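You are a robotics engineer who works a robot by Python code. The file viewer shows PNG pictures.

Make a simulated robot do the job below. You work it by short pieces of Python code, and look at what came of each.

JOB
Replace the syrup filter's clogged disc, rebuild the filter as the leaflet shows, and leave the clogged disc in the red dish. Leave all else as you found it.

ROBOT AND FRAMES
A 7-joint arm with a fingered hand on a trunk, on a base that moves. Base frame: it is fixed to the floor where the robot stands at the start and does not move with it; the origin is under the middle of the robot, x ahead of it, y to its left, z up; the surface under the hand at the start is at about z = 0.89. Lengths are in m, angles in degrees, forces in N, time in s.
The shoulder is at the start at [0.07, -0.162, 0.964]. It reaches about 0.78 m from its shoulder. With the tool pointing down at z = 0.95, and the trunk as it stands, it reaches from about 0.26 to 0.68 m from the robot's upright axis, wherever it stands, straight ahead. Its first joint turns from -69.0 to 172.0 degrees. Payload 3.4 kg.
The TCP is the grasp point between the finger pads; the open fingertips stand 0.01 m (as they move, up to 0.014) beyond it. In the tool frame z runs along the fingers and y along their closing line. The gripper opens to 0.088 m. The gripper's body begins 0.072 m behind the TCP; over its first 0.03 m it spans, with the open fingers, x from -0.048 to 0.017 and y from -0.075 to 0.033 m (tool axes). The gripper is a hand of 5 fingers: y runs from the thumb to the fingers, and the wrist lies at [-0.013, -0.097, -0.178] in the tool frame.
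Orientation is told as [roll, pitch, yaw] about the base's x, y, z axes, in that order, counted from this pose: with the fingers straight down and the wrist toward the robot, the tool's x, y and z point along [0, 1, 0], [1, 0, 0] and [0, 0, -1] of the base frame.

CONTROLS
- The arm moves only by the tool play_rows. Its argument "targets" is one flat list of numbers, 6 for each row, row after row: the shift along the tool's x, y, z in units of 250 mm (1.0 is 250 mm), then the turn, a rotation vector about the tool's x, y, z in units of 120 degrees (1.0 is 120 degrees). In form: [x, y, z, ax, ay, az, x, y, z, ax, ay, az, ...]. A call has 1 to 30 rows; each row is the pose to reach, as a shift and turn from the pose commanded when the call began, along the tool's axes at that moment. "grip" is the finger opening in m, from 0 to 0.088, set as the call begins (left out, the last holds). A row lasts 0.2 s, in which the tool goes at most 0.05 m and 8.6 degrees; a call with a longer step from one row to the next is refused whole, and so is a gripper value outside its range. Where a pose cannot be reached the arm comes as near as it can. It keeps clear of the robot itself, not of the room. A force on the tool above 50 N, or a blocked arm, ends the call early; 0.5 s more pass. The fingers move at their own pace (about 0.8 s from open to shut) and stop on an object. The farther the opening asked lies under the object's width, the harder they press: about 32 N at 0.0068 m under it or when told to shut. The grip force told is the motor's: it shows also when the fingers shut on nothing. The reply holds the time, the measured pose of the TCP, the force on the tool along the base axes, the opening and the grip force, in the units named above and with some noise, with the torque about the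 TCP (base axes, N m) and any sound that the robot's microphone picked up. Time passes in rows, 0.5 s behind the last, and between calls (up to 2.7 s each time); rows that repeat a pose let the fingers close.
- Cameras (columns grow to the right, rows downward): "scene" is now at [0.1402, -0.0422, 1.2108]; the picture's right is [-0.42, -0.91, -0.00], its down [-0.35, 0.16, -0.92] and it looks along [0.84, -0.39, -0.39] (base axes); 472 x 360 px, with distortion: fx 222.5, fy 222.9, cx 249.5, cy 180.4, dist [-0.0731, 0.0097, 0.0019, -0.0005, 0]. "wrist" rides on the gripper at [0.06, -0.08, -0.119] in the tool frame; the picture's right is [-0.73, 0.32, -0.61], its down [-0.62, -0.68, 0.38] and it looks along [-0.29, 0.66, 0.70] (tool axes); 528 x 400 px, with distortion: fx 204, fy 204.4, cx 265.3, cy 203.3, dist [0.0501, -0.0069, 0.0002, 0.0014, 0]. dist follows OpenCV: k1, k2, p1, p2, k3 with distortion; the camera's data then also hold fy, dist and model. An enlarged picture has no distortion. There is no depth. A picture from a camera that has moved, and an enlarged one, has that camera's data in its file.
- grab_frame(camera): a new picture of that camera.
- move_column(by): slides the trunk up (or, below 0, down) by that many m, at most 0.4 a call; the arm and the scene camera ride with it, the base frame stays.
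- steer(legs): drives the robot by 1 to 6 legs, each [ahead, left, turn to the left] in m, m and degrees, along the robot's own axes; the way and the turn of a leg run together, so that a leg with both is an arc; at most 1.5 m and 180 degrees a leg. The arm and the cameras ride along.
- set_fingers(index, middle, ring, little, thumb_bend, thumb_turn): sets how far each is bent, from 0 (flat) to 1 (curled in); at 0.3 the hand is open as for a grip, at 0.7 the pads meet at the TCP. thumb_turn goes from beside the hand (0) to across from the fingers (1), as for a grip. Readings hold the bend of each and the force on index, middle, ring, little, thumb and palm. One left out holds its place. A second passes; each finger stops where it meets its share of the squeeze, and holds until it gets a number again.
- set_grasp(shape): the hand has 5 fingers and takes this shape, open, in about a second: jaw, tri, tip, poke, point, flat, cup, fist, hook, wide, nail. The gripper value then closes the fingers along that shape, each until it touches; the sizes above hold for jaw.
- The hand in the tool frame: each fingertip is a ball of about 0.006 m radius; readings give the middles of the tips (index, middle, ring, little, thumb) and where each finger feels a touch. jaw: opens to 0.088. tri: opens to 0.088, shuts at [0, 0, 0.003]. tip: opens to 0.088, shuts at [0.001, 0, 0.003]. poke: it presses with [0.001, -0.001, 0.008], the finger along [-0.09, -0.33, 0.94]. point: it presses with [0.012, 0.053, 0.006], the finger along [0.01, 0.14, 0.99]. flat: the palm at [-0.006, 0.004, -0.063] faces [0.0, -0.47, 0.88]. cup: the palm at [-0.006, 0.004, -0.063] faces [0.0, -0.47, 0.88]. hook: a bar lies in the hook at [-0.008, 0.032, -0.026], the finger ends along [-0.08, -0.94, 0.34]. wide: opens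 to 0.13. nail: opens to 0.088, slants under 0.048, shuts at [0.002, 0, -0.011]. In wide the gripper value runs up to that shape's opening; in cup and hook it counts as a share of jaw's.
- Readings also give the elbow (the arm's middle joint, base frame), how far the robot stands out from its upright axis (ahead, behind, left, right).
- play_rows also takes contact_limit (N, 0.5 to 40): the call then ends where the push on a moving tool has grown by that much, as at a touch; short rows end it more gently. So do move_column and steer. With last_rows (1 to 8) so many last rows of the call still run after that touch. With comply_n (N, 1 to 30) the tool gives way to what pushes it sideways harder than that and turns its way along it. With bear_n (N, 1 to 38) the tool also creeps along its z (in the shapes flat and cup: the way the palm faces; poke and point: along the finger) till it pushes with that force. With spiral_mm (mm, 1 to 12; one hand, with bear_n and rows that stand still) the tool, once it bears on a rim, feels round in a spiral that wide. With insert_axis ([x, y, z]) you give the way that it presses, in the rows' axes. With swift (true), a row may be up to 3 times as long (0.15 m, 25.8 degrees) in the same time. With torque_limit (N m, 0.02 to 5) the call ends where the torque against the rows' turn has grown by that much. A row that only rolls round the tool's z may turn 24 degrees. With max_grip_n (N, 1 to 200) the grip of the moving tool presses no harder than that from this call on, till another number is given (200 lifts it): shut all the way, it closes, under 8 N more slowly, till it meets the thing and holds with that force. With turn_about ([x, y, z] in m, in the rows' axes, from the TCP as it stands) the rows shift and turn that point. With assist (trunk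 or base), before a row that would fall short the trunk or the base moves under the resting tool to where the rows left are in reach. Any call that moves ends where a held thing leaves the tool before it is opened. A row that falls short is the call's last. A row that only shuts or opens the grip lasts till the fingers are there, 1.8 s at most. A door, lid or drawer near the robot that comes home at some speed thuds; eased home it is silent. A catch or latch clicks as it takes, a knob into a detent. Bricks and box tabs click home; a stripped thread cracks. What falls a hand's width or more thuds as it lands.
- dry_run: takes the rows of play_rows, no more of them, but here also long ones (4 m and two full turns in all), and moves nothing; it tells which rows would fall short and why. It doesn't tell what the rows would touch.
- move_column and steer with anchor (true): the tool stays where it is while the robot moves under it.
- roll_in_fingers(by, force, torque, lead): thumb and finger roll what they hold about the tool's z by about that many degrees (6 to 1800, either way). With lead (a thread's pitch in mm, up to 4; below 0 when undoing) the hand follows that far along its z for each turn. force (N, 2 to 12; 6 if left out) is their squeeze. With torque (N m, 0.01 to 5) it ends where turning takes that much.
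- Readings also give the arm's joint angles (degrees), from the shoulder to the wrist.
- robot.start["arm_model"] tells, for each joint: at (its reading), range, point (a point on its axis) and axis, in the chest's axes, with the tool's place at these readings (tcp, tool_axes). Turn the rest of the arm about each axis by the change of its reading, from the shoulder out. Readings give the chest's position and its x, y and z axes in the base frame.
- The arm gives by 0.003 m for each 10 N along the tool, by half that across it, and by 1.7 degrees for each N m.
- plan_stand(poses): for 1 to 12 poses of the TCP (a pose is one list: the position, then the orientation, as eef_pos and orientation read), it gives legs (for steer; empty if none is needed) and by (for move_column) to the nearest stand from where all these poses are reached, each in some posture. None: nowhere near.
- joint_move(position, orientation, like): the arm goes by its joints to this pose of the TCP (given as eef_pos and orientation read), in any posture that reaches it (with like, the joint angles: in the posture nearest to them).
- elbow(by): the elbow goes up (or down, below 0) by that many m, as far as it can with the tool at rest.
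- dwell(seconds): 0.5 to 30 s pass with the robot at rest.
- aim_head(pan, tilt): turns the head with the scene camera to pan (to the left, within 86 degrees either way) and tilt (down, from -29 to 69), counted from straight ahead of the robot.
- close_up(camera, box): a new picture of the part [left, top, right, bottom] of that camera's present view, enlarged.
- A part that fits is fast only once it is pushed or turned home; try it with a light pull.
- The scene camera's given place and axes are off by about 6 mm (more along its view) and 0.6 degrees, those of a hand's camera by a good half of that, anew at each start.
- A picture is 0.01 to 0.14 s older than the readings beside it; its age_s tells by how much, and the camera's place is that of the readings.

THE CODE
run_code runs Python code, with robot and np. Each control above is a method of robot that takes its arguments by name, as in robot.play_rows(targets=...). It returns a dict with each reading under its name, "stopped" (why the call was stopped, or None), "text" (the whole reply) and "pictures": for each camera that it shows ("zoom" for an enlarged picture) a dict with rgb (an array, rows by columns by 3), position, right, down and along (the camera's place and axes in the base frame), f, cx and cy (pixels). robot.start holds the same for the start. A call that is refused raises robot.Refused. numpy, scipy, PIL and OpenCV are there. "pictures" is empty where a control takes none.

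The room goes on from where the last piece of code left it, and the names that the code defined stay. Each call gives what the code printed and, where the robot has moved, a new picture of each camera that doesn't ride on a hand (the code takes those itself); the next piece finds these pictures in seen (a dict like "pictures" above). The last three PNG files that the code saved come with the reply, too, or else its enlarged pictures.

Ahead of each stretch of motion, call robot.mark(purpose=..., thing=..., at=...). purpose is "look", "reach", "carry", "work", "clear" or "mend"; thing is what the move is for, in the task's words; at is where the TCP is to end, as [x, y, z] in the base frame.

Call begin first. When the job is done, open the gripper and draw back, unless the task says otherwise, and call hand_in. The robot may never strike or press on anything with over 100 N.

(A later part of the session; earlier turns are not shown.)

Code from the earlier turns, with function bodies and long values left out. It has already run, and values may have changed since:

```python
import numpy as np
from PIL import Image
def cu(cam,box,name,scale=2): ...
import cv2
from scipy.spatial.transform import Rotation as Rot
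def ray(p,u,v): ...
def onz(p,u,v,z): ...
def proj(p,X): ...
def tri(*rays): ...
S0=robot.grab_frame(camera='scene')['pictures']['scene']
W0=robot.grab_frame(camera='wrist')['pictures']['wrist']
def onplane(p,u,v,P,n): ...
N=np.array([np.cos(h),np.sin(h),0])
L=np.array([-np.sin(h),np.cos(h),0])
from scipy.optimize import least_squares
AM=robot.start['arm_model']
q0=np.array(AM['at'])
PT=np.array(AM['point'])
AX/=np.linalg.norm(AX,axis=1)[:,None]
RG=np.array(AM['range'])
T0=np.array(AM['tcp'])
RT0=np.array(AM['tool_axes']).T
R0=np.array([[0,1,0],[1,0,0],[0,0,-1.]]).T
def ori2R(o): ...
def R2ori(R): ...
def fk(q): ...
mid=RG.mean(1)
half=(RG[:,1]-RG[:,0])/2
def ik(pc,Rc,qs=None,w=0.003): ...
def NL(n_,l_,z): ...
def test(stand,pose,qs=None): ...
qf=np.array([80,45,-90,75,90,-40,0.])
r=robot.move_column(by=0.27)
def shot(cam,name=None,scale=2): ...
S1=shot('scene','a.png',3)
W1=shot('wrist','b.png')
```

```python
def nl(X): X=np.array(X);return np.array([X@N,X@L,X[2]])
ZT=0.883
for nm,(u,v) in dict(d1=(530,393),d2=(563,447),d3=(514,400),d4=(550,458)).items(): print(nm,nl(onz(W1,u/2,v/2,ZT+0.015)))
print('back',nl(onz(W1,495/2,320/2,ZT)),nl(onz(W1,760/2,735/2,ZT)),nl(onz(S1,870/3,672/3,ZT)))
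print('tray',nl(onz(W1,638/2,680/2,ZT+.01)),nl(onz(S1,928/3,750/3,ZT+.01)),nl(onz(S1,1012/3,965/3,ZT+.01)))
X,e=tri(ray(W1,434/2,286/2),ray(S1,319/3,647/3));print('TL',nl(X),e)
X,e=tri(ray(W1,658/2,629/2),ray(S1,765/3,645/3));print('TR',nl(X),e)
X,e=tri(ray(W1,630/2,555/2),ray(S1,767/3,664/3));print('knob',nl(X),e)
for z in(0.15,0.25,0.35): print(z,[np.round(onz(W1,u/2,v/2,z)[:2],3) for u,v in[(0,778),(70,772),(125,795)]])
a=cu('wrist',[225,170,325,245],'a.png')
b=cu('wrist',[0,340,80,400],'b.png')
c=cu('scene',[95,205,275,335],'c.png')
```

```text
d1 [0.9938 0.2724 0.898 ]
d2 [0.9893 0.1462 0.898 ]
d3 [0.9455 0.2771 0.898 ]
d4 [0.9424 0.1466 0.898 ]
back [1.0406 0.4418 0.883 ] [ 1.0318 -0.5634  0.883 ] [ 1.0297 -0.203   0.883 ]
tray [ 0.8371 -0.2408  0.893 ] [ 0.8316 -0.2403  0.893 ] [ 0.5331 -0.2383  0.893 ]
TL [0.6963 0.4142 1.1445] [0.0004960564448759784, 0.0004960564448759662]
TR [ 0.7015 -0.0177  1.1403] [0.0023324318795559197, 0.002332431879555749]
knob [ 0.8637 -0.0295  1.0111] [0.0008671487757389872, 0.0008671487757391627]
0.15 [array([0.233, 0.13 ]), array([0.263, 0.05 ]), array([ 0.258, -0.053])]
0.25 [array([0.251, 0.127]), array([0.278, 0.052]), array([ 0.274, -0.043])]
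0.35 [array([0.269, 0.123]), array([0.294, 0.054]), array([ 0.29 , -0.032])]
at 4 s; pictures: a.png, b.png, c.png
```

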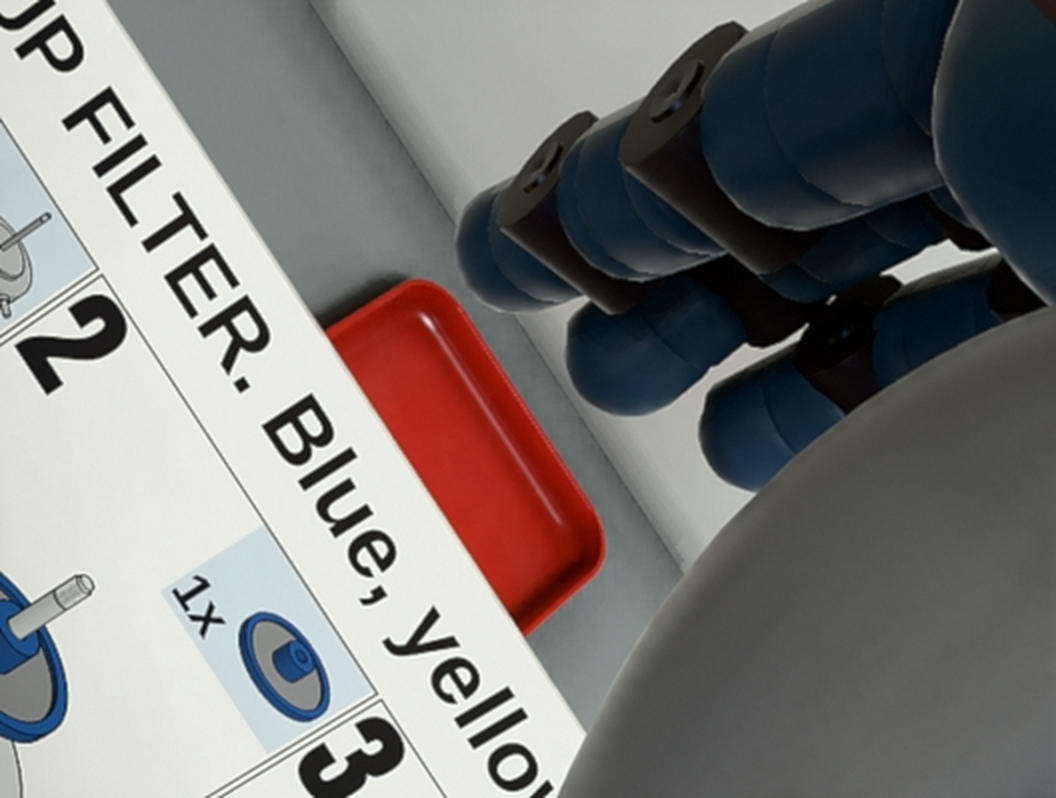

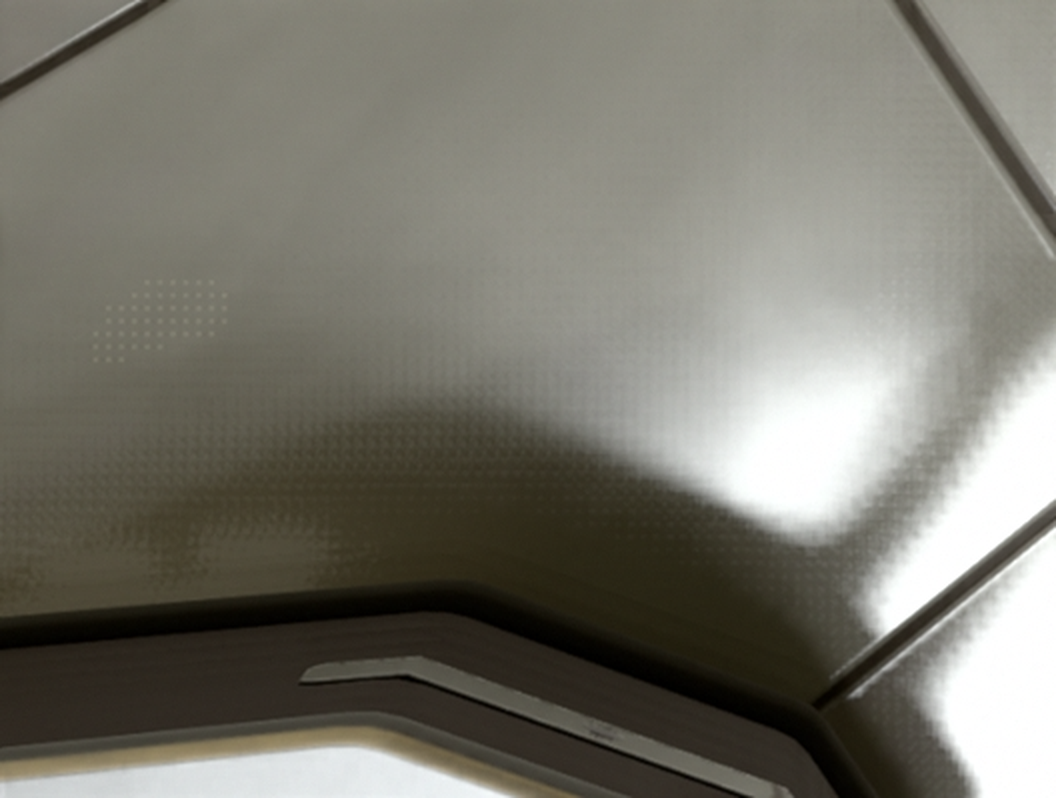

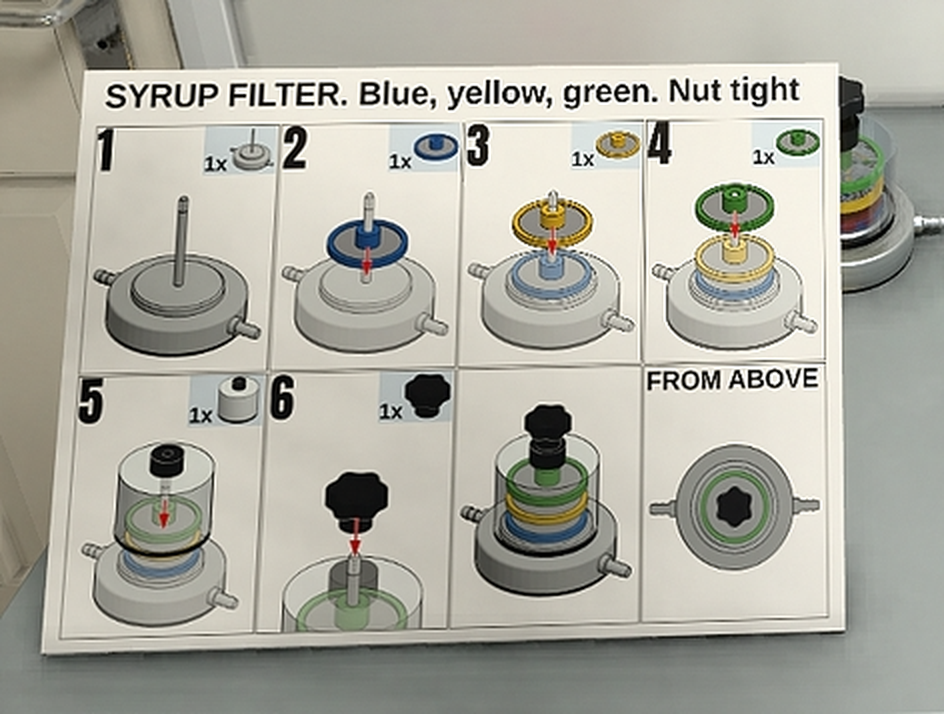

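```python
for stand in [(0.19,-0.22,40,1.232),(0.19,-0.22,32,1.232),(0.19,-0.25,35,1.232)]:
    print(stand)
    for pose in [(0.86,-0.025,0.93,80),(0.86,-0.025,1.14,80),(0.86,-0.025,1.01,105),(0.86,-0.025,1.01,50),(0.78,-0.3,0.9,80),(0.62,-0.3,0.9,80),(0.624,-0.468,0.9,50),(0.624,-0.468,0.9,80),(0.78,-0.55,0.9,50)]:
        q,e,el=test(stand,pose,qf);print('  ',pose,np.round(q),round(e,4),el)
print(NL(0.19,-0.22,0))
```

```text
(0.19, -0.22, 40, 1.232)
   (0.86, -0.025, 0.93, 80) [ 69.  39. -69.  42. 101. -55. -49.] 0.0 [ 0.6441 -0.2728  1.1489]
   (0.86, -0.025, 1.14, 80) [101.  42. -94.  47. 116. -68. -38.] 0.0001 [ 0.6528 -0.2848  1.2787]
   (0.86, -0.025, 1.01, 105) [ 84.  27. -75.  13. 114. -80. -84.] 0.0067 [ 0.6407 -0.2038  1.2079]
   (0.86, -0.025, 1.01, 50) [ 82.  49. -85.  70.  77. -51.  14.] 0.0 [ 0.6545 -0.3203  1.203 ]
   (0.78, -0.3, 0.9, 80) [ -6.  77.  -9.  83. 113. -51. -62.] 0.0 [ 0.5552 -0.5158  1.158 ]
   (0.62, -0.3, 0.9, 80) [ 42. 104. -89. 123. 110. -12. -49.] 0.0 [ 0.5202 -0.5533  1.2666]
   (0.624, -0.468, 0.9, 50) [  83.  129. -123.  111.  120.  -24.  -59.] 0.0001 [ 0.373  -0.6076  1.2401]
   (0.624, -0.468, 0.9, 80) [  90.  124. -122.  100.  129.  -49.  -91.] 0.0 [ 0.401  -0.6037  1.2183]
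   (0.78, -0.55, 0.9, 50) [ 130.  113. -137.   57.  120.  -59.  -74.] 0.0001 [ 0.4845 -0.5645  1.1516]
(0.19, -0.22, 32, 1.232)
   (0.86, -0.025, 0.93, 80) [ 73.  20. -64.  21.  97. -60. -60.] 0.0003 [ 0.6221 -0.2337  1.1561]
   (0.86, -0.025, 1.14, 80) [ 99.  26. -90.  32. 116. -71. -44.] 0.0002 [ 0.6348 -0.2592  1.2772]
   (0.86, -0.025, 1.01, 105) [ 84.  17. -71.  12. 109. -77. -83.] 0.0198 [ 0.6249 -0.2148  1.2085]
   (0.86, -0.025, 1.01, 50) [ 83.  36. -85.  61.  79. -51.   9.] 0.0 [ 0.6424 -0.3112  1.201 ]
   (0.78, -0.3, 0.9, 80) [ 36.  72. -50.  80. 110. -52. -60.] 0.0 [ 0.5555 -0.5209  1.1506]
   (0.62, -0.3, 0.9, 80) [ 17.  95. -58. 122.  96. -19. -34.] 0.0 [ 0.5097 -0.5752  1.2398]
   (0.624, -0.468, 0.9, 50) [  75.  117. -118.  113.  118.  -19.  -54.] 0.0001 [ 0.3868 -0.6249  1.2492]
   (0.624, -0.468, 0.9, 80) [  82.  112. -119.  101.  133.  -44.  -90.] 0.0001 [ 0.4131 -0.6196  1.2308]
   (0.78, -0.55, 0.9, 50) [ 37.  91. -80.  58. 164. -45. -91.] 0.0001 [ 0.5129 -0.5726  1.2171]
(0.19, -0.25, 35, 1.232)
   (0.86, -0.025, 0.93, 80) [ 73.  17. -57.  14.  91. -60. -61.] 0.0017 [ 0.6193 -0.2297  1.1614]
   (0.86, -0.025, 1.14, 80) [ 98.  24. -88.  27. 114. -72. -44.] 0.0002 [ 0.6344 -0.2584  1.2763]
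   (0.86, -0.025, 1.01, 105) [ 83.  18. -69.  12. 106. -76. -81.] 0.0221 [ 0.6257 -0.226   1.2084]
   (0.86, -0.025, 1.01, 50) [ 83.  35. -85.  58.  78. -51.  11.] 0.0 [ 0.6463 -0.3143  1.201 ]
   (0.78, -0.3, 0.9, 80) [ 31.  73. -46.  83. 108. -50. -55.] 0.0 [ 0.5655 -0.5375  1.1504]
   (0.62, -0.3, 0.9, 80) [ 13.  95. -53. 124.  83. -18. -19.] 0.0 [ 0.5297 -0.5866  1.2387]
   (0.624, -0.468, 0.9, 50) [  68.  117. -115.  117.  113.  -12.  -45.] 0.0001 [ 0.4109 -0.642   1.2644]
   (0.624, -0.468, 0.9, 80) [  82.  114. -119.  106.  130.  -40.  -85.] 0.0 [ 0.4217 -0.641   1.2332]
   (0.78, -0.55, 0.9, 50) [  75.   96. -115.   66.  158.  -40.  -85.] 0.0002 [ 0.5101 -0.6005  1.2221]
[ 0.0889 -0.2767  0.    ]
at 4 s; pictures: none, as the robot has not moved
```

```python
robot.mark(purpose='look',thing='floor beside the bench',at=[0.548,0.02,1.34])
r=robot.aim_head(pan=-35,tilt=62);print(r['head pan, tilt'])
S2=shot('scene','a.png',3)
im=S2['rgb'].copy()
c=NL(0.195,-0.2,0)
for a in np.linspace(0,2*np.pi,60):
    u,v=proj(S2,c+0.265*np.array([np.cos(a),np.sin(a),0]))[0]
    if 0<u<472 and 0<v<360: cv2.circle(im,(int(u),int(v)),1,(255,0,0),-1)
Image.fromarray(im).resize((1416,1080),Image.LANCZOS).save('a.png')
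```

```text
[-35.0, 61.9]
at 5 s; pictures: scene, a.png
```

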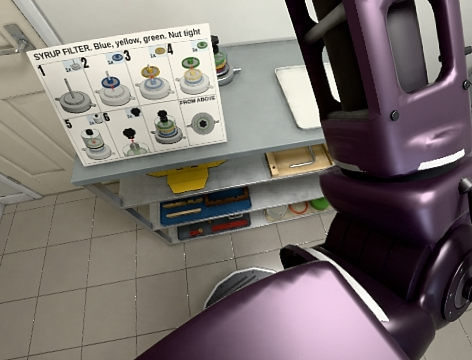

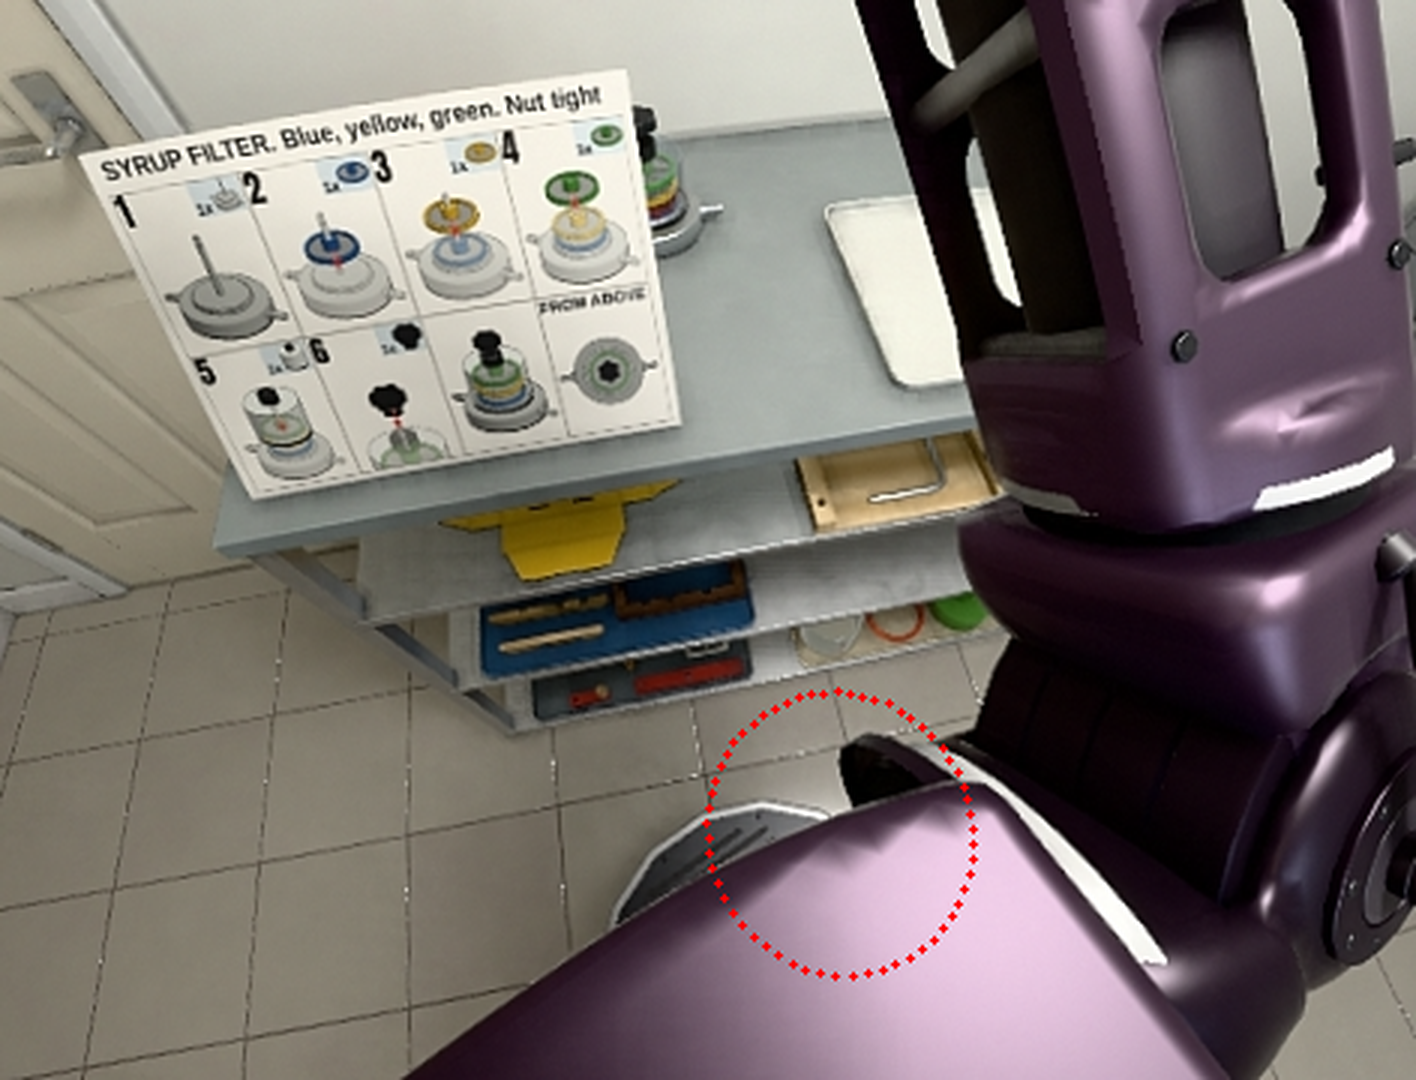

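```python
X,e=tri(ray(S0,262/3,995/3),ray(S2,355/3,625/3),ray(W0,200/2,427/2));print('shelf',nl(X),e)
X,e=tri(ray(S0,125/3,790/3),ray(S2,214/3,546/3),ray(W0,191/2,286/2),ray(W1,180/2,427/2));print('corner',nl(X),e)
def arc_leg(cur,goal):
    x,y,hd=cur;th=np.radians(goal[2]-hd)
    d=Rot.from_euler('z',-hd,degrees=True).as_matrix()[:2,:2]@(np.array(goal[:2])-[x,y])
    if abs(th)<1e-4: return [float(d[0]),float(d[1]),0.]
    V=np.array([[np.sin(th),-(1-np.cos(th))],[1-np.cos(th),np.sin(th)]])/th
    v=np.linalg.solve(V,d);return [float(v[0]),float(v[1]),float(np.degrees(th))]
g=NL(0.195,-0.2,0)
leg=arc_leg(r['robot x, y, heading'],[g[0],g[1],22]);print(leg,g)
if X@N>0.49:
    robot.mark(purpose='reach',thing='filter knob',at=[0.6,-0.03,1.34])
    r=robot.steer(legs=[leg]);print(r['text'])
    r=robot.aim_head(pan=-45,tilt=44)
    print(nl([*r['robot x, y, heading'][:2],0]))
    S3=shot('scene','a.png',3);W3=shot('wrist','b.png')
```

```text
shelf [0.5088 0.4325 0.6364] [0.0015057724101698452, 0.002530515101387174, 0.0010470608591672892]
corner [0.4995 0.4488 0.8783] [0.0006760944072721696, 0.0006366382481183312, 0.0019852240698325667, 0.0010642598023953345]
[0.04922834909799187, -0.27380786700157594, 22.0] [ 0.1014 -0.2603  0.    ]
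time: 7.4
eef_pos: [0.597, -0.0318, 1.3399]
orientation: [0.1, 0.0, 21.8]
ft_force: [0.2, -0.2, 0.6]
moment: [0.0, -0.01, 0.02]
opening: 0.0878
grasp_force: 0.0
shape: jaw
bend: [0.3, 0.3, 0.3, 0.3, 0.3, 0.97]
finger forces: [0.0, 0.0, 0.0, 0.0, 0.0, 0.1]
fingertips: [[0.0052, 0.049, 0.0017], [-0.0088, 0.0499, 0.0027], [-0.0229, 0.0496, -0.0005], [-0.0352, 0.0479, -0.0156], [0.0, -0.0499, 0.0011]]
joint angles: [134.8, 10.1, -104.3, 68.0, -77.9, 81.0, -124.0]
elbow: [0.4442, -0.3244, 1.4445]
trunk travel left (down, up): [-0.718, 0.222]
robot x, y, heading: [0.0989, -0.2598, 21.6]
stands out: [0.611, 0.261, 0.261, 0.261]
chest position: [0.0998, -0.2561, 1.2324]
chest axes: [[0.9286, 0.371, -0.0003], [-0.371, 0.9286, -0.001], [-0.0001, 0.0011, 1.0]]
head pan, tilt: [-35.0, 61.9]
[ 0.1927 -0.2006  0.    ]
at 9 s; pictures: scene, a.png, b.png
```

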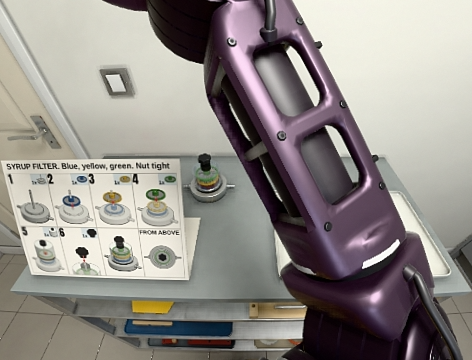

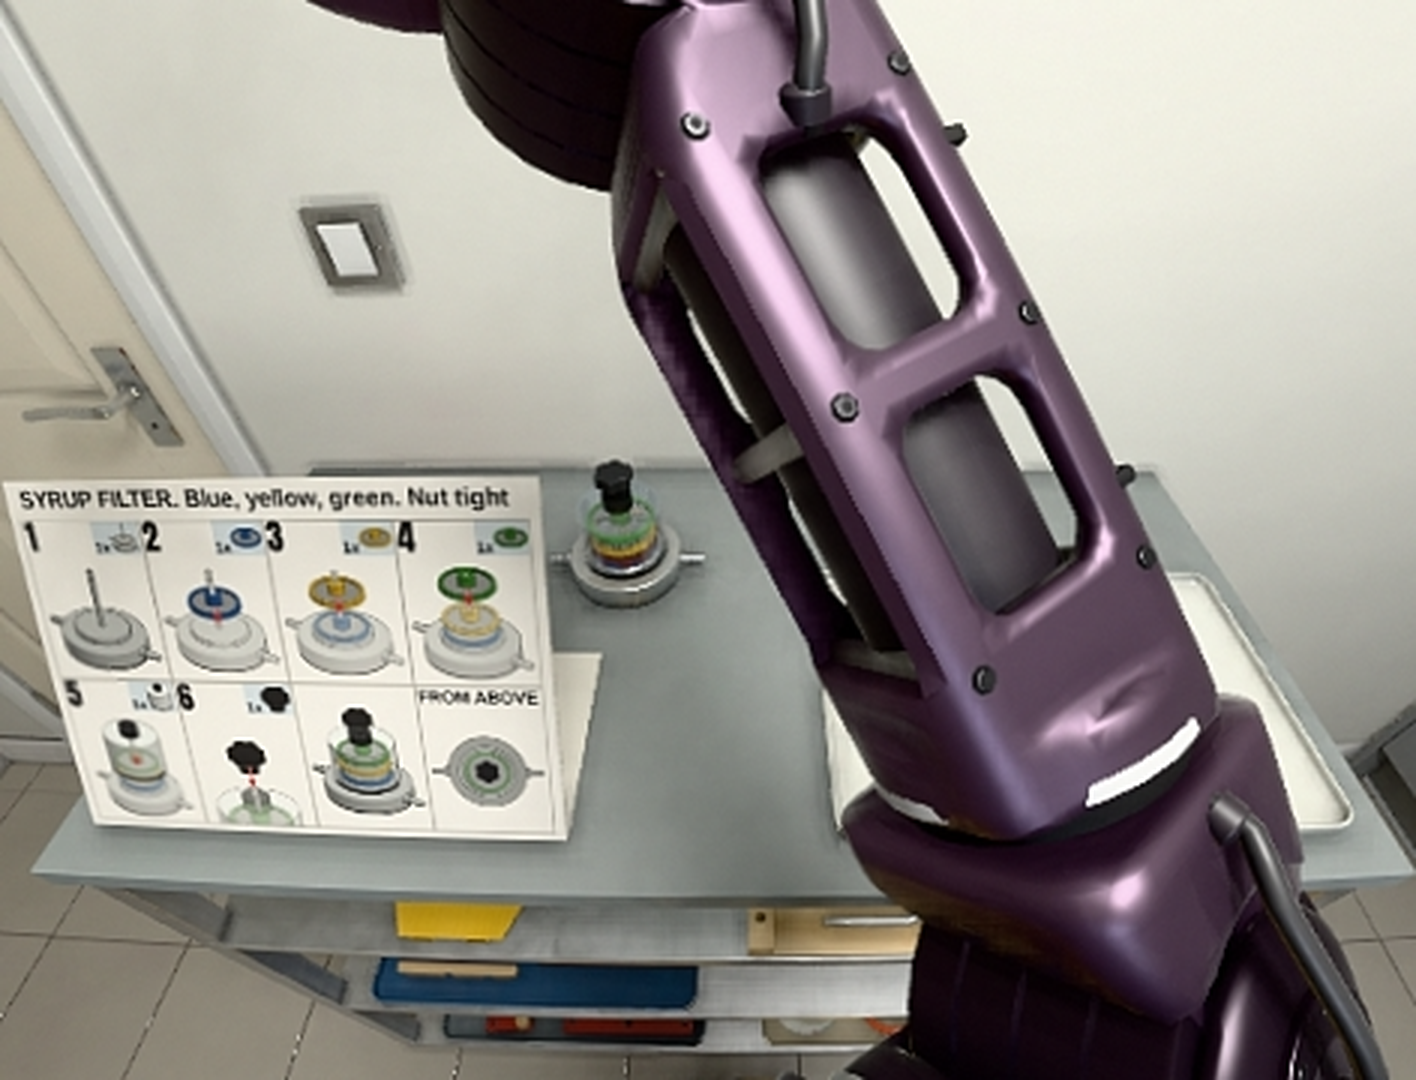

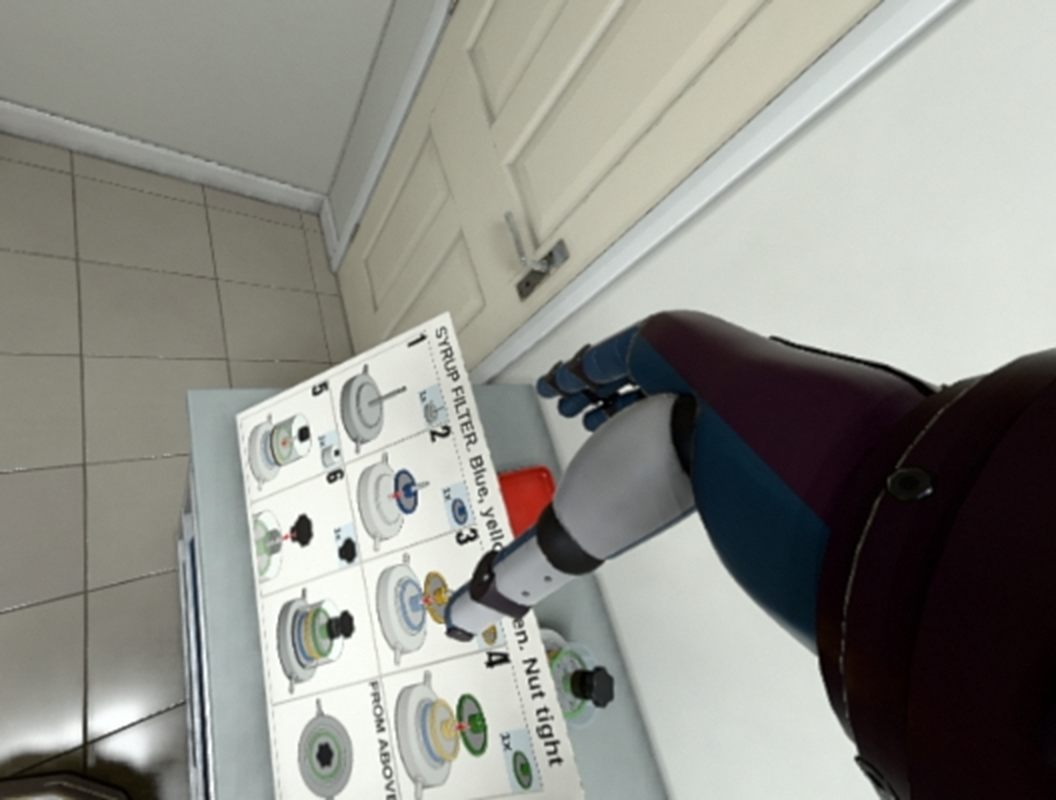

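```python
Za=cu('scene',[168,146,248,207],'a.png',3)
Zb=cu('wrist',[245,305,335,373],'b.png')
Zc=cu('wrist',[220,210,310,278],'c.png')
print({k:v for k,v in Za.items() if k!='rgb'})
```

```text
{'position': array([ 0.227 , -0.2738,  1.4442]), 'right': array([-0.3931, -0.9195,  0.    ]), 'down': array([-0.6403,  0.2738, -0.7176]), 'along': array([ 0.6599, -0.2821, -0.6964]), 'f': 1291.0, 'cx': 479.7, 'cy': 202.0, 'age_s': 0.038}
at 9 s; pictures: a.png, b.png, c.png
```

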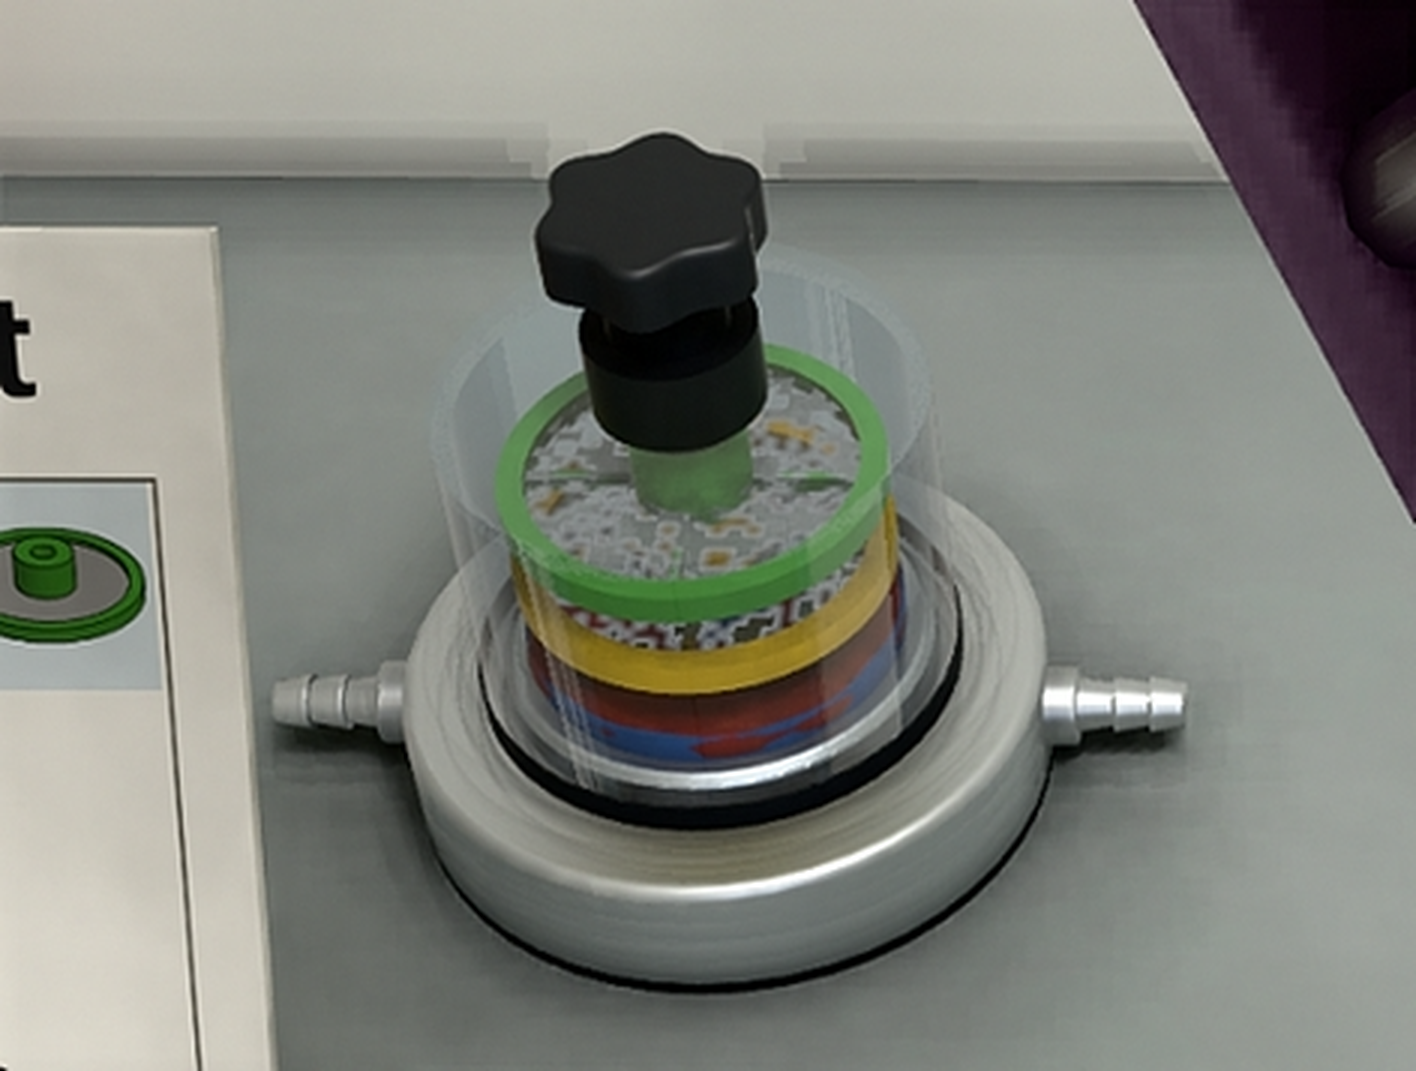

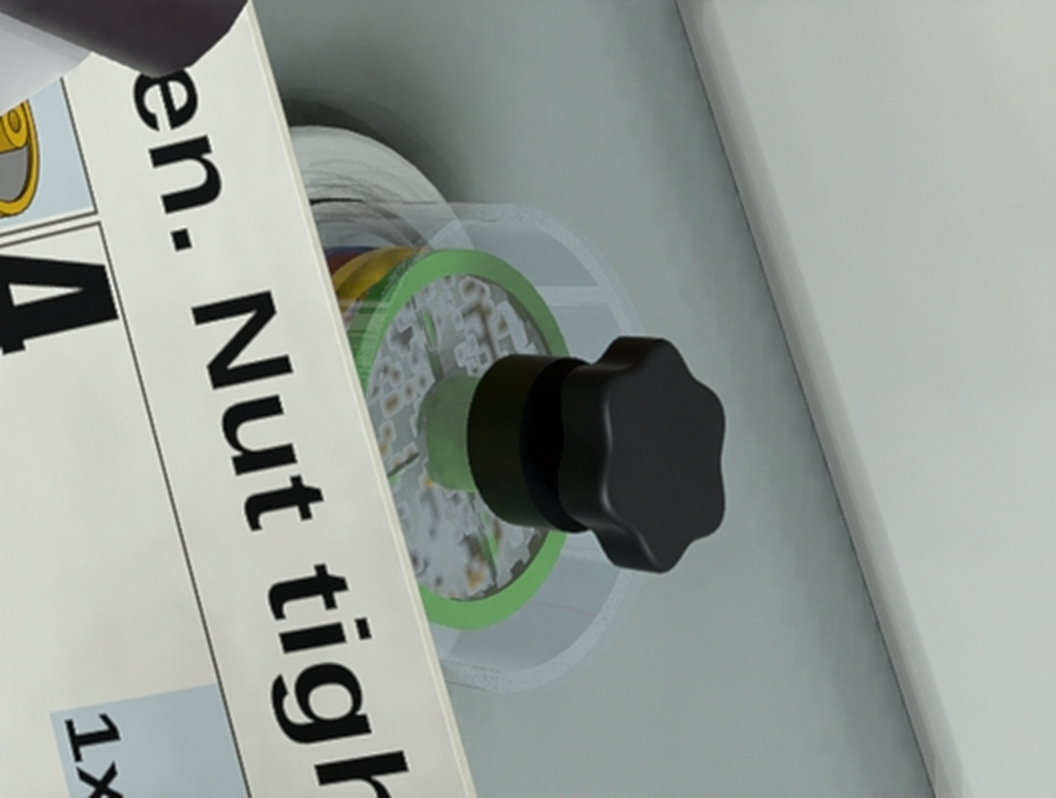

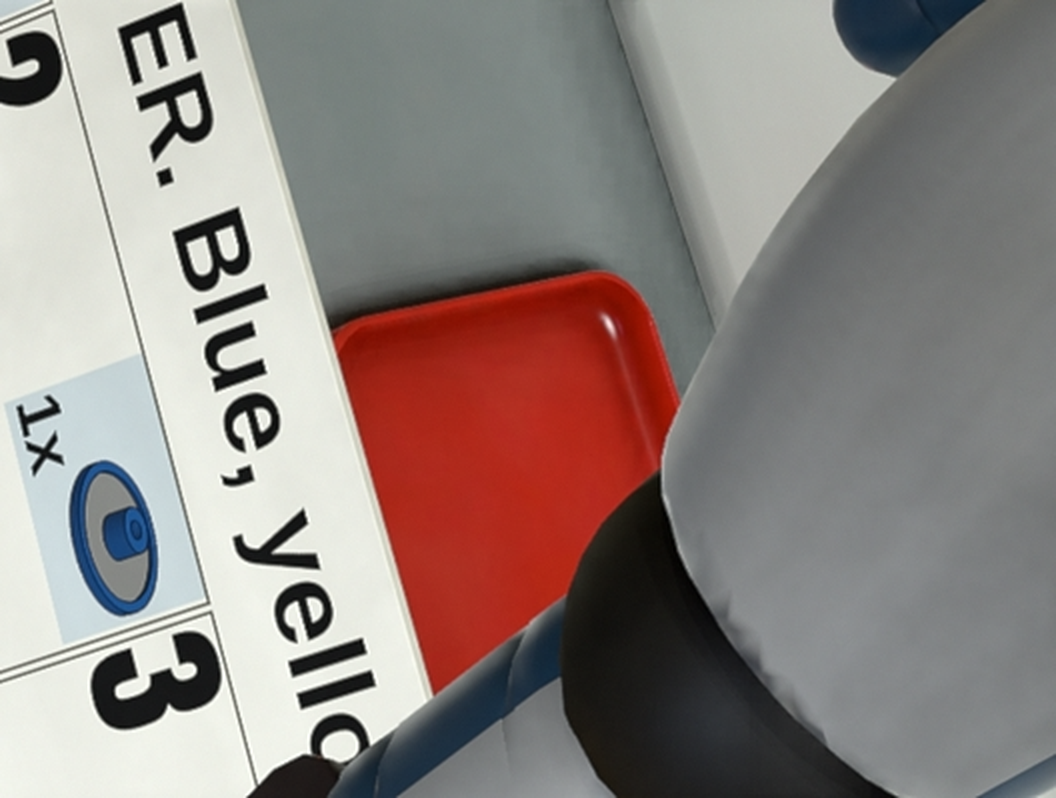

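```python
X,e=tri(ray(Za,650/3,202/3),ray(Zb,661/2,454/2));print('knob top',X,nl(X),e)
def fitc(obs,x0,fix=None):
    # obs: list of (name,pic,scale,pts); unknown axis x,y and r,z per circle
    names=list(x0['c'].keys())
    def un(v): return v[:2],{n:v[2+2*i:4+2*i] for i,n in enumerate(names)}
    def f(v):
        ax,c=un(v);res=[]
        for n,p,s,pts in obs:
            for u,w in pts:
                P=onz(p,(u+.5)/s-.5,(w+.5)/s-.5,c[n][1]);res.append(np.linalg.norm(P[:2]-ax)-c[n][0])
        if fix: res+=fix(ax,c)
        return res
    v0=np.r_[x0['ax'],np.concatenate([x0['c'][n] for n in names])]
    s=least_squares(f,v0,x_scale=0.01);ax,c=un(s.x)
    return ax,c,np.std(s.fun)
obs=[('green',Za,3,[(496,485),(520,415),(580,375),(780,345),(850,385),(887,450),(865,510),(780,570),(680,590),(580,572),(520,530)]),
('green',Zb,2,[(457,249),(510,268),(555,325),(560,560),(520,612),(465,630),(430,620),(380,320),(410,268)]),
('baseb',Za,3,[(440,850),(510,930),(600,977),(710,994),(830,975),(940,925),(1020,840),(1048,770)]),
('bowlb',Za,3,[(480,690),(510,755),(590,810),(700,830),(820,805),(910,750),(960,670)]),
('bowlt',Za,3,[(432,430),(460,360),(520,305),(800,258),(880,295),(930,370)]),
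('bowlt',Zb,2,[(520,203),(590,240),(635,320),(640,580),(590,655),(510,692)]),
('hubb',Za,3,[(595,415),(625,443),(675,453),(730,440),(765,405)]),
('hubb',Zb,2,[(500,358),(475,390),(467,440),(480,495),(510,523)]),
('hubt',Za,3,[(580,335),(600,363),(660,381),(720,370),(758,335)]),
('hubt',Zb,2,[(555,360),(527,395),(520,440),(532,495),(565,529)]),
('yelb',Za,3,[(525,620),(580,670),(680,695),(780,680),(850,635),(890,580)]),
('blub',Za,3,[(545,700),(600,745),(700,766),(800,745),(870,700)]),
]
x0=dict(ax=X[:2],c=dict(green=[.03,.96],baseb=[.052,.88],bowlb=[.038,.905],bowlt=[.038,.98],hubb=[.013,.98],hubt=[.013,.99],yelb=[.03,.94],blub=[.03,.92]))
ax,c,sd=fitc(obs,x0,fix=lambda ax,c:[c['yelb'][0]-c['green'][0],c['blub'][0]-c['green'][0]]*3)
print(ax,nl([*ax,0]),sd)
for k,v in c.items(): print(k,v)
lob=[(662,133),(758,175),(748,238),(633,275),(537,235),(555,165)]
for u,v in lob:
    P=onz(Za,u/3,v/3,X[2])-X;print(np.round(np.linalg.norm(P),4),np.round(np.degrees(np.arctan2(P[1],P[0]))+23))
print([nl(onz(Zc,u/2,v/2,0.895)) for u,v in[(335,328),(600,270),(650,320),(678,400)]])
```

```text
knob top [ 0.7862 -0.3603  1.0159] [ 0.8645 -0.0245  1.0159] [0.002360303735458928, 0.0023603037354590906]
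[ 0.7844 -0.3591] [ 0.8624 -0.0241  0.    ] 0.002131639386756929
green [0.0366 0.9553]
baseb [0.0624 0.8717]
bowlb [0.0483 0.9032]
bowlt [0.0466 0.9706]
hubb [0.015  0.9706]
hubt [0.0152 0.9882]
yelb [0.0367 0.9274]
blub [0.037  0.9083]
0.0165 3.0
0.0186 -77.0
0.0232 -127.0
0.0241 180.0
0.0228 125.0
0.0201 69.0
[array([0.8853, 0.2757, 0.895 ]), array([0.9924, 0.2773, 0.895 ]), array([1.0069, 0.2584, 0.895 ]), array([1.0082, 0.2317, 0.895 ])]
at 9 s; pictures: none, as the robot has not moved
```

```python
def chest(r):
    return np.array(r['chest position']),np.array(r['chest axes']).T
def ikw(r,P,R,qs,w=0.003):
    c,Rb=chest(r);return ik(Rb.T@(np.array(P)-c),Rb.T@R,np.array(qs,float),w)
def fkw(r,q):
    c,Rb=chest(r);p,R,pts=fk(q);return Rb@p+c,Rb@R,pts@Rb.T+c
def d_leaf(X):
    n_,l_,z=nl(X);a=np.array([0.545,0.88]);b=np.array([0.70,1.143]);p=np.array([n_,z])
    t=np.clip((p-a)@(b-a)/((b-a)@(b-a)),0,1);d2=np.linalg.norm(p-a-t*(b-a))
    return np.hypot(d2,max(0,-0.017-l_,l_-0.415))
def spheres(P,R,pts):
    S=[]
    for t in np.linspace(0,1,7): S.append(('upper',pts[1]+t*(pts[3]-pts[1]),0.055))
    for t in np.linspace(0,1,9): S.append(('fore',pts[3]+t*(pts[5]-pts[3]),0.05))
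    for x,rr,nm in[((-0.013,-0.06,-0.13),0.042,'flange'),((-0.013,-0.02,-0.085),0.04,'palm'),((-0.013,0.04,-0.04),0.035,'fing'),((-0.013,0.05,0),0.025,'fing'),((0,-0.05,0),0.012,'thumb'),((0.065,-0.09,-0.13),0.035,'cam')]:
        S.append((nm,P+R@np.array(x),rr))
    return S
def clear(P,R,pts):
    S=spheres(P,R,pts)
    a=min((round(d_leaf(c)-rr,3),nm) for nm,c,rr in S);b=min((round(1.03-c@N-rr,3),nm) for nm,c,rr in S)
    return a,b
AXF=np.array([0.7853,-0.3597])
Pg=np.r_[AXF,1.10];Rg=ori2R([0,0,63-23])
qg,e=ikw(r,Pg,Rg,qf);print(qg,e)
qc=np.array(r['joint angles'])
for t in np.linspace(0,1,15):
    P,R,pts=fkw(r,qc+t*(qg-qc));print(round(t,2),nl(P),clear(P,R,pts))
```

```text
[ 96.6383  59.6895 -91.1979  70.6252  96.7565 -58.7108  -8.4464] 2.6550174202510732e-05
0.0 [0.5638 0.2042 1.3406] ((np.float64(0.193), 'fing'), (np.float64(0.394), 'fing'))
0.07 [0.5349 0.2258 1.3365] ((np.float64(0.194), 'fing'), (np.float64(0.41), 'fing'))
0.14 [0.5146 0.2436 1.3543] ((np.float64(0.213), 'fing'), (np.float64(0.404), 'upper'))
0.21 [0.5122 0.2566 1.3883] ((np.float64(0.23), 'fing'), (np.float64(0.382), 'fore'))
0.29 [0.5338 0.2635 1.4289] ((np.float64(0.242), 'fing'), (np.float64(0.352), 'fore'))
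0.36 [0.58   0.2629 1.465 ] ((np.float64(0.229), 'fore'), (np.float64(0.308), 'cam'))
0.43 [0.6462 0.2533 1.4862] ((np.float64(0.213), 'fore'), (np.float64(0.251), 'cam'))
0.5 [0.7236 0.2342 1.4851] ((np.float64(0.198), 'fore'), (np.float64(0.206), 'cam'))
0.57 [0.8011 0.206  1.4589] ((np.float64(0.184), 'fore'), (np.float64(0.179), 'cam'))
0.64 [0.8674 0.1705 1.4098] ((np.float64(0.172), 'fore'), (np.float64(0.132), 'thumb'))
0.71 [0.9138 0.1301 1.3439] ((np.float64(0.147), 'cam'), (np.float64(0.089), 'thumb'))
0.79 [0.9353 0.0879 1.2707] ((np.float64(0.113), 'cam'), (np.float64(0.072), 'fing'))
0.86 [0.9311 0.0469 1.2   ] ((np.float64(0.09), 'cam'), (np.float64(0.061), 'fing'))
0.93 [0.905  0.0092 1.1409] ((np.float64(0.082), 'cam'), (np.float64(0.074), 'fing'))
1.0 [ 0.8635 -0.0243  1.0999] ((np.float64(0.088), 'cam'), (np.float64(0.102), 'fing'))
at 9 s; pictures: none, as the robot has not moved
```

```python
def dev(Pa,Pb,P):
    t=np.clip((P-Pa)@(Pb-Pa)/((Pb-Pa)@(Pb-Pa)),0,1);return np.linalg.norm(P-Pa-t*(Pb-Pa))
for n_,l_,z,yw in[(0.8,-0.05,1.27,63),(0.84,-0.03,1.24,63),(0.82,0.0,1.24,50),(0.84,-0.03,1.22,45),(0.84,0.0,1.22,33)]:
    Pg=NL(n_,l_,z);Rg=ori2R([0,0,yw-23]);qg,e=ikw(r,Pg,Rg,qf)
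    Pa=fkw(r,qc)[0];D=[];C=[]
    for t in np.linspace(0,1,25):
        P,R,pts=fkw(r,qc+t*(qg-qc));D.append(dev(Pa,Pg,P));a,b=clear(P,R,pts);C.append((a[0],b[0]))
    print((n_,l_,z,yw),np.round(qg),round(e,4),'dev',round(max(D),3),np.min(C,0))
```

```text
(0.8, -0.05, 1.27, 63) [ 133.   59. -111.   78.  108.  -74.   -0.] 0.0001 dev 0.296 [0.156 0.109]
(0.84, -0.03, 1.24, 63) [ 124.   55. -107.   67.  108.  -70.   -7.] 0.0001 dev 0.293 [0.151 0.073]
(0.82, 0.0, 1.24, 50) [ 126.   53. -110.   76.   98.  -68.   17.] 0.0 dev 0.266 [0.121 0.106]
(0.84, -0.03, 1.22, 45) [ 124.   57. -109.   77.   93.  -68.   20.] 0.0 dev 0.268 [0.127 0.084]
(0.84, 0.0, 1.22, 33) [ 125.   50. -114.   76.   89.  -69.   37.] 0.0 dev 0.251 [0.113 0.091]
at 9 s; pictures: none, as the robot has not moved
```

```python
ST={'r':r,'cmd':None}
def pose(r=None):
    r=ST['r'] if r is None else r
    return np.array(r['eef_pos'],float),ori2R(r['orientation'])
def upd(r,show=True,keys=('eef_pos','orientation','ft_force','moment','opening','grasp_force','finger forces','joint angles')):
    ST['r']=r
    if show:
        print('t',r['time'],'stopped:',r['stopped'],'NL',nl(r['eef_pos']))
        print('  '+' | '.join(f'{k} {r[k]}' for k in keys if k in r))
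        std=('time','eef_pos','orientation','ft_force','moment','opening','grasp_force','shape','bend','finger forces','fingertips','joint angles','elbow','trunk travel','robot x','stands out','chest','head pan')
        for ln in r['text'].split('\n'):
            if not ln.startswith(std): print('  >>',ln)
    return r
def torows(poses,base=None):
    P0,Rr=pose() if base is None else base
    out=[]
    for P,R in poses:
        out+=list(Rr.T@(P-P0)/0.25)+list(np.degrees(Rot.from_matrix(Rr.T@R).as_rotvec())/120)
    return [float(x) for x in out]
def path(wps,step=0.04,astep=7.5,blend=0.03,ease=True,start=None):
    # polyline through waypoints with rounded corners, eased at both ends
    W=[pose() if start is None else start]+list(wps)
    pts=[];Rb=W[0][1]
    for (Pa,Ra),(Pb,Rb_) in zip(W[:-1],W[1:]):
        rv=Rot.from_matrix(Rb_@Ra.T).as_rotvec()
        n=max(2,int(max(np.linalg.norm(Pb-Pa)/0.001,np.degrees(np.linalg.norm(rv))/astep*step/0.001)))
        for t in np.arange(n)/n: pts.append(np.r_[Pa+t*(Pb-Pa),Rot.from_matrix(Rot.from_rotvec(rv*t).as_matrix()@Ra@W[0][1].T).as_rotvec()])
    pts.append(np.r_[W[-1][0],Rot.from_matrix(W[-1][1]@W[0][1].T).as_rotvec()]);pts=np.array(pts)
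    k=int(blend/0.001)
    if k>0 and len(wps)>1:
        sm=pts.copy()
        for i in range(len(pts)):
            kk=min(k,i,len(pts)-1-i);sm[i]=pts[i-kk:i+kk+1].mean(0)
        pts=sm
    tot=(len(pts)-1)*0.001;n=max(1,int(np.ceil(tot/step-1e-9)))
    if ease and tot>0.3*step: w=np.r_[0.5,np.ones(max(0,n-1)),0.6,0.25]
    else: w=np.ones(n)
    s=np.cumsum(w)/w.sum()*(len(pts)-1)
    out=[]
    for x in s:
        v=np.array([np.interp(x,np.arange(len(pts)),pts[:,j]) for j in range(6)])
        out.append((v[:3],Rot.from_rotvec(v[3:]).as_matrix()@W[0][1]))
    return out
def check(poses,verbose=False):
    q=np.array(ST['r']['joint angles']);worst=[(9,''),(9,'')];em=0
    for P,R in poses:
        q,e=ikw(ST['r'],P,R,q);em=max(em,e);a,b=clear(P,R,fkw(ST['r'],q)[2]);worst=[min(worst[0],a),min(worst[1],b)]
    print('rows',len(poses),'leaflet',worst[0],'wall',worst[1],'ik err',round(em,4),'q end',np.round(q))
def play(poses,show=True,**kw):
    return upd(robot.play_rows(targets=torows(poses),**kw),show)
def Ry(yw): return ori2R([0,0,yw-23])
robot.mark(purpose='reach',thing='filter nut',at=[float(AXF[0]),float(AXF[1]),1.08])
r=upd(robot.set_grasp(shape='tip'));print(r['fingertips'],r['bend'])
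qc=np.array(r['joint angles'])
qg,e=ikw(r,NL(0.83,-0.04,1.14),Ry(55),qf)
qm=qc+0.8*(qg-qc);Pm,Rm,pts=fkw(r,qm);print(np.round(qm),nl(Pm),R2ori(Rm))
Pa=fkw(r,qc)[0];print('dev',max(dev(Pa,Pm,fkw(r,qc+t*(qm-qc))[0]) for t in np.linspace(0,1,30)))
for t in np.linspace(0,1,6): print(clear(*fkw(r,qc+t*(qm-qc))))
```

```text
t 9.5 stopped: None NL [0.5666 0.2029 1.3394]
  eef_pos [0.6008, -0.0346, 1.3394] | orientation [0.2, 0.1, 21.8] | ft_force [0.4, -0.2, -0.6] | moment [0.01, -0.02, 0.01] | opening 0.0858 | grasp_force 0.0 | finger forces [0.0, 0.0, 0.0, 0.1, 0.1, 0.1] | joint angles [134.8, 10.1, -104.3, 68.0, -77.9, 81.0, -124.0]
[[0.0009, 0.048, 0.0021], [-0.0084, -0.0025, -0.0369], [-0.0204, -0.006, -0.0415], [-0.0294, -0.008, -0.0464], [0.0, -0.0499, 0.0011]] [0.31, 0.9, 0.92, 0.92, 0.33, 0.97]
[113.  54. -99.  82.  56. -34. -16.] [0.8976 0.0694 1.2972] [-62.3506 -13.9038  72.2522]
dev 0.1808581621940282
((np.float64(0.193), 'fing'), (np.float64(0.394), 'fing'))
((np.float64(0.221), 'fing'), (np.float64(0.401), 'upper'))
((np.float64(0.253), 'fore'), (np.float64(0.352), 'cam'))
((np.float64(0.225), 'fore'), (np.float64(0.24), 'cam'))
((np.float64(0.191), 'cam'), (np.float64(0.169), 'thumb'))
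((np.float64(0.114), 'cam'), (np.float64(0.106), 'fing'))
at 9 s; pictures: scene
```

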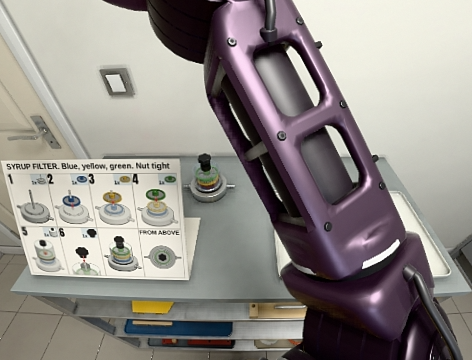

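```python
r=upd(robot.joint_move(position=[float(x) for x in Pm],orientation=[float(x) for x in R2ori(Rm)],like=[float(x) for x in qm]))
ps=path([(NL(0.86,-0.02,1.17),Ry(50)),(np.r_[AXF,1.075],Ry(33))],step=0.045,astep=8)
check(ps)
d=robot.dry_run(targets=torows(ps));print(d['text'])
```

```text
t 12.6 stopped: None NL [0.9003 0.0697 1.2967]
  eef_pos [0.856, -0.2876, 1.2967] | orientation [-62.3, -13.9, 72.6] | ft_force [-0.5, -0.5, 0.4] | moment [-0.02, 0.02, 0.0] | opening 0.0858 | grasp_force 0.0 | finger forces [0.0, 0.0, 0.0, 0.1, 0.0, 0.1] | joint angles [114.0, 53.8, -100.8, 81.9, 56.5, -32.9, -15.2]
rows 14 leaflet (np.float64(0.046), 'cam') wall (np.float64(0.091), 'fing') ik err 0.0 q end [ 98.  60. -98.  83.  71. -60.  41.]
every row is in reach
fingertips at the last pose, as now bent (base frame): [[0.83, -0.35, 1.073], [0.781, -0.367, 1.114], [0.78, -0.38, 1.122], [0.78, -0.389, 1.127], [0.733, -0.367, 1.074]]
at 13 s; pictures: scene
```

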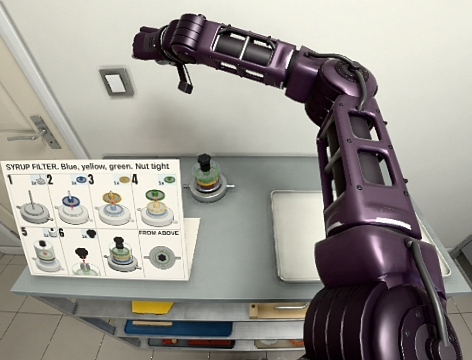

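```python
W4=shot('wrist','a.png');S4=shot('scene')
print(nl(W4['position']),proj(W4,np.r_[AXF,1.0]))
Zs=cu('scene',[120,20,220,96],'b.png')
Zt=cu('scene',[262,170,462,300],'c.png')
```

```text
[ 0.773  -0.0198  1.2798] [[71528.1945 -2223.6024]]
at 13 s; pictures: a.png, b.png, c.png
```

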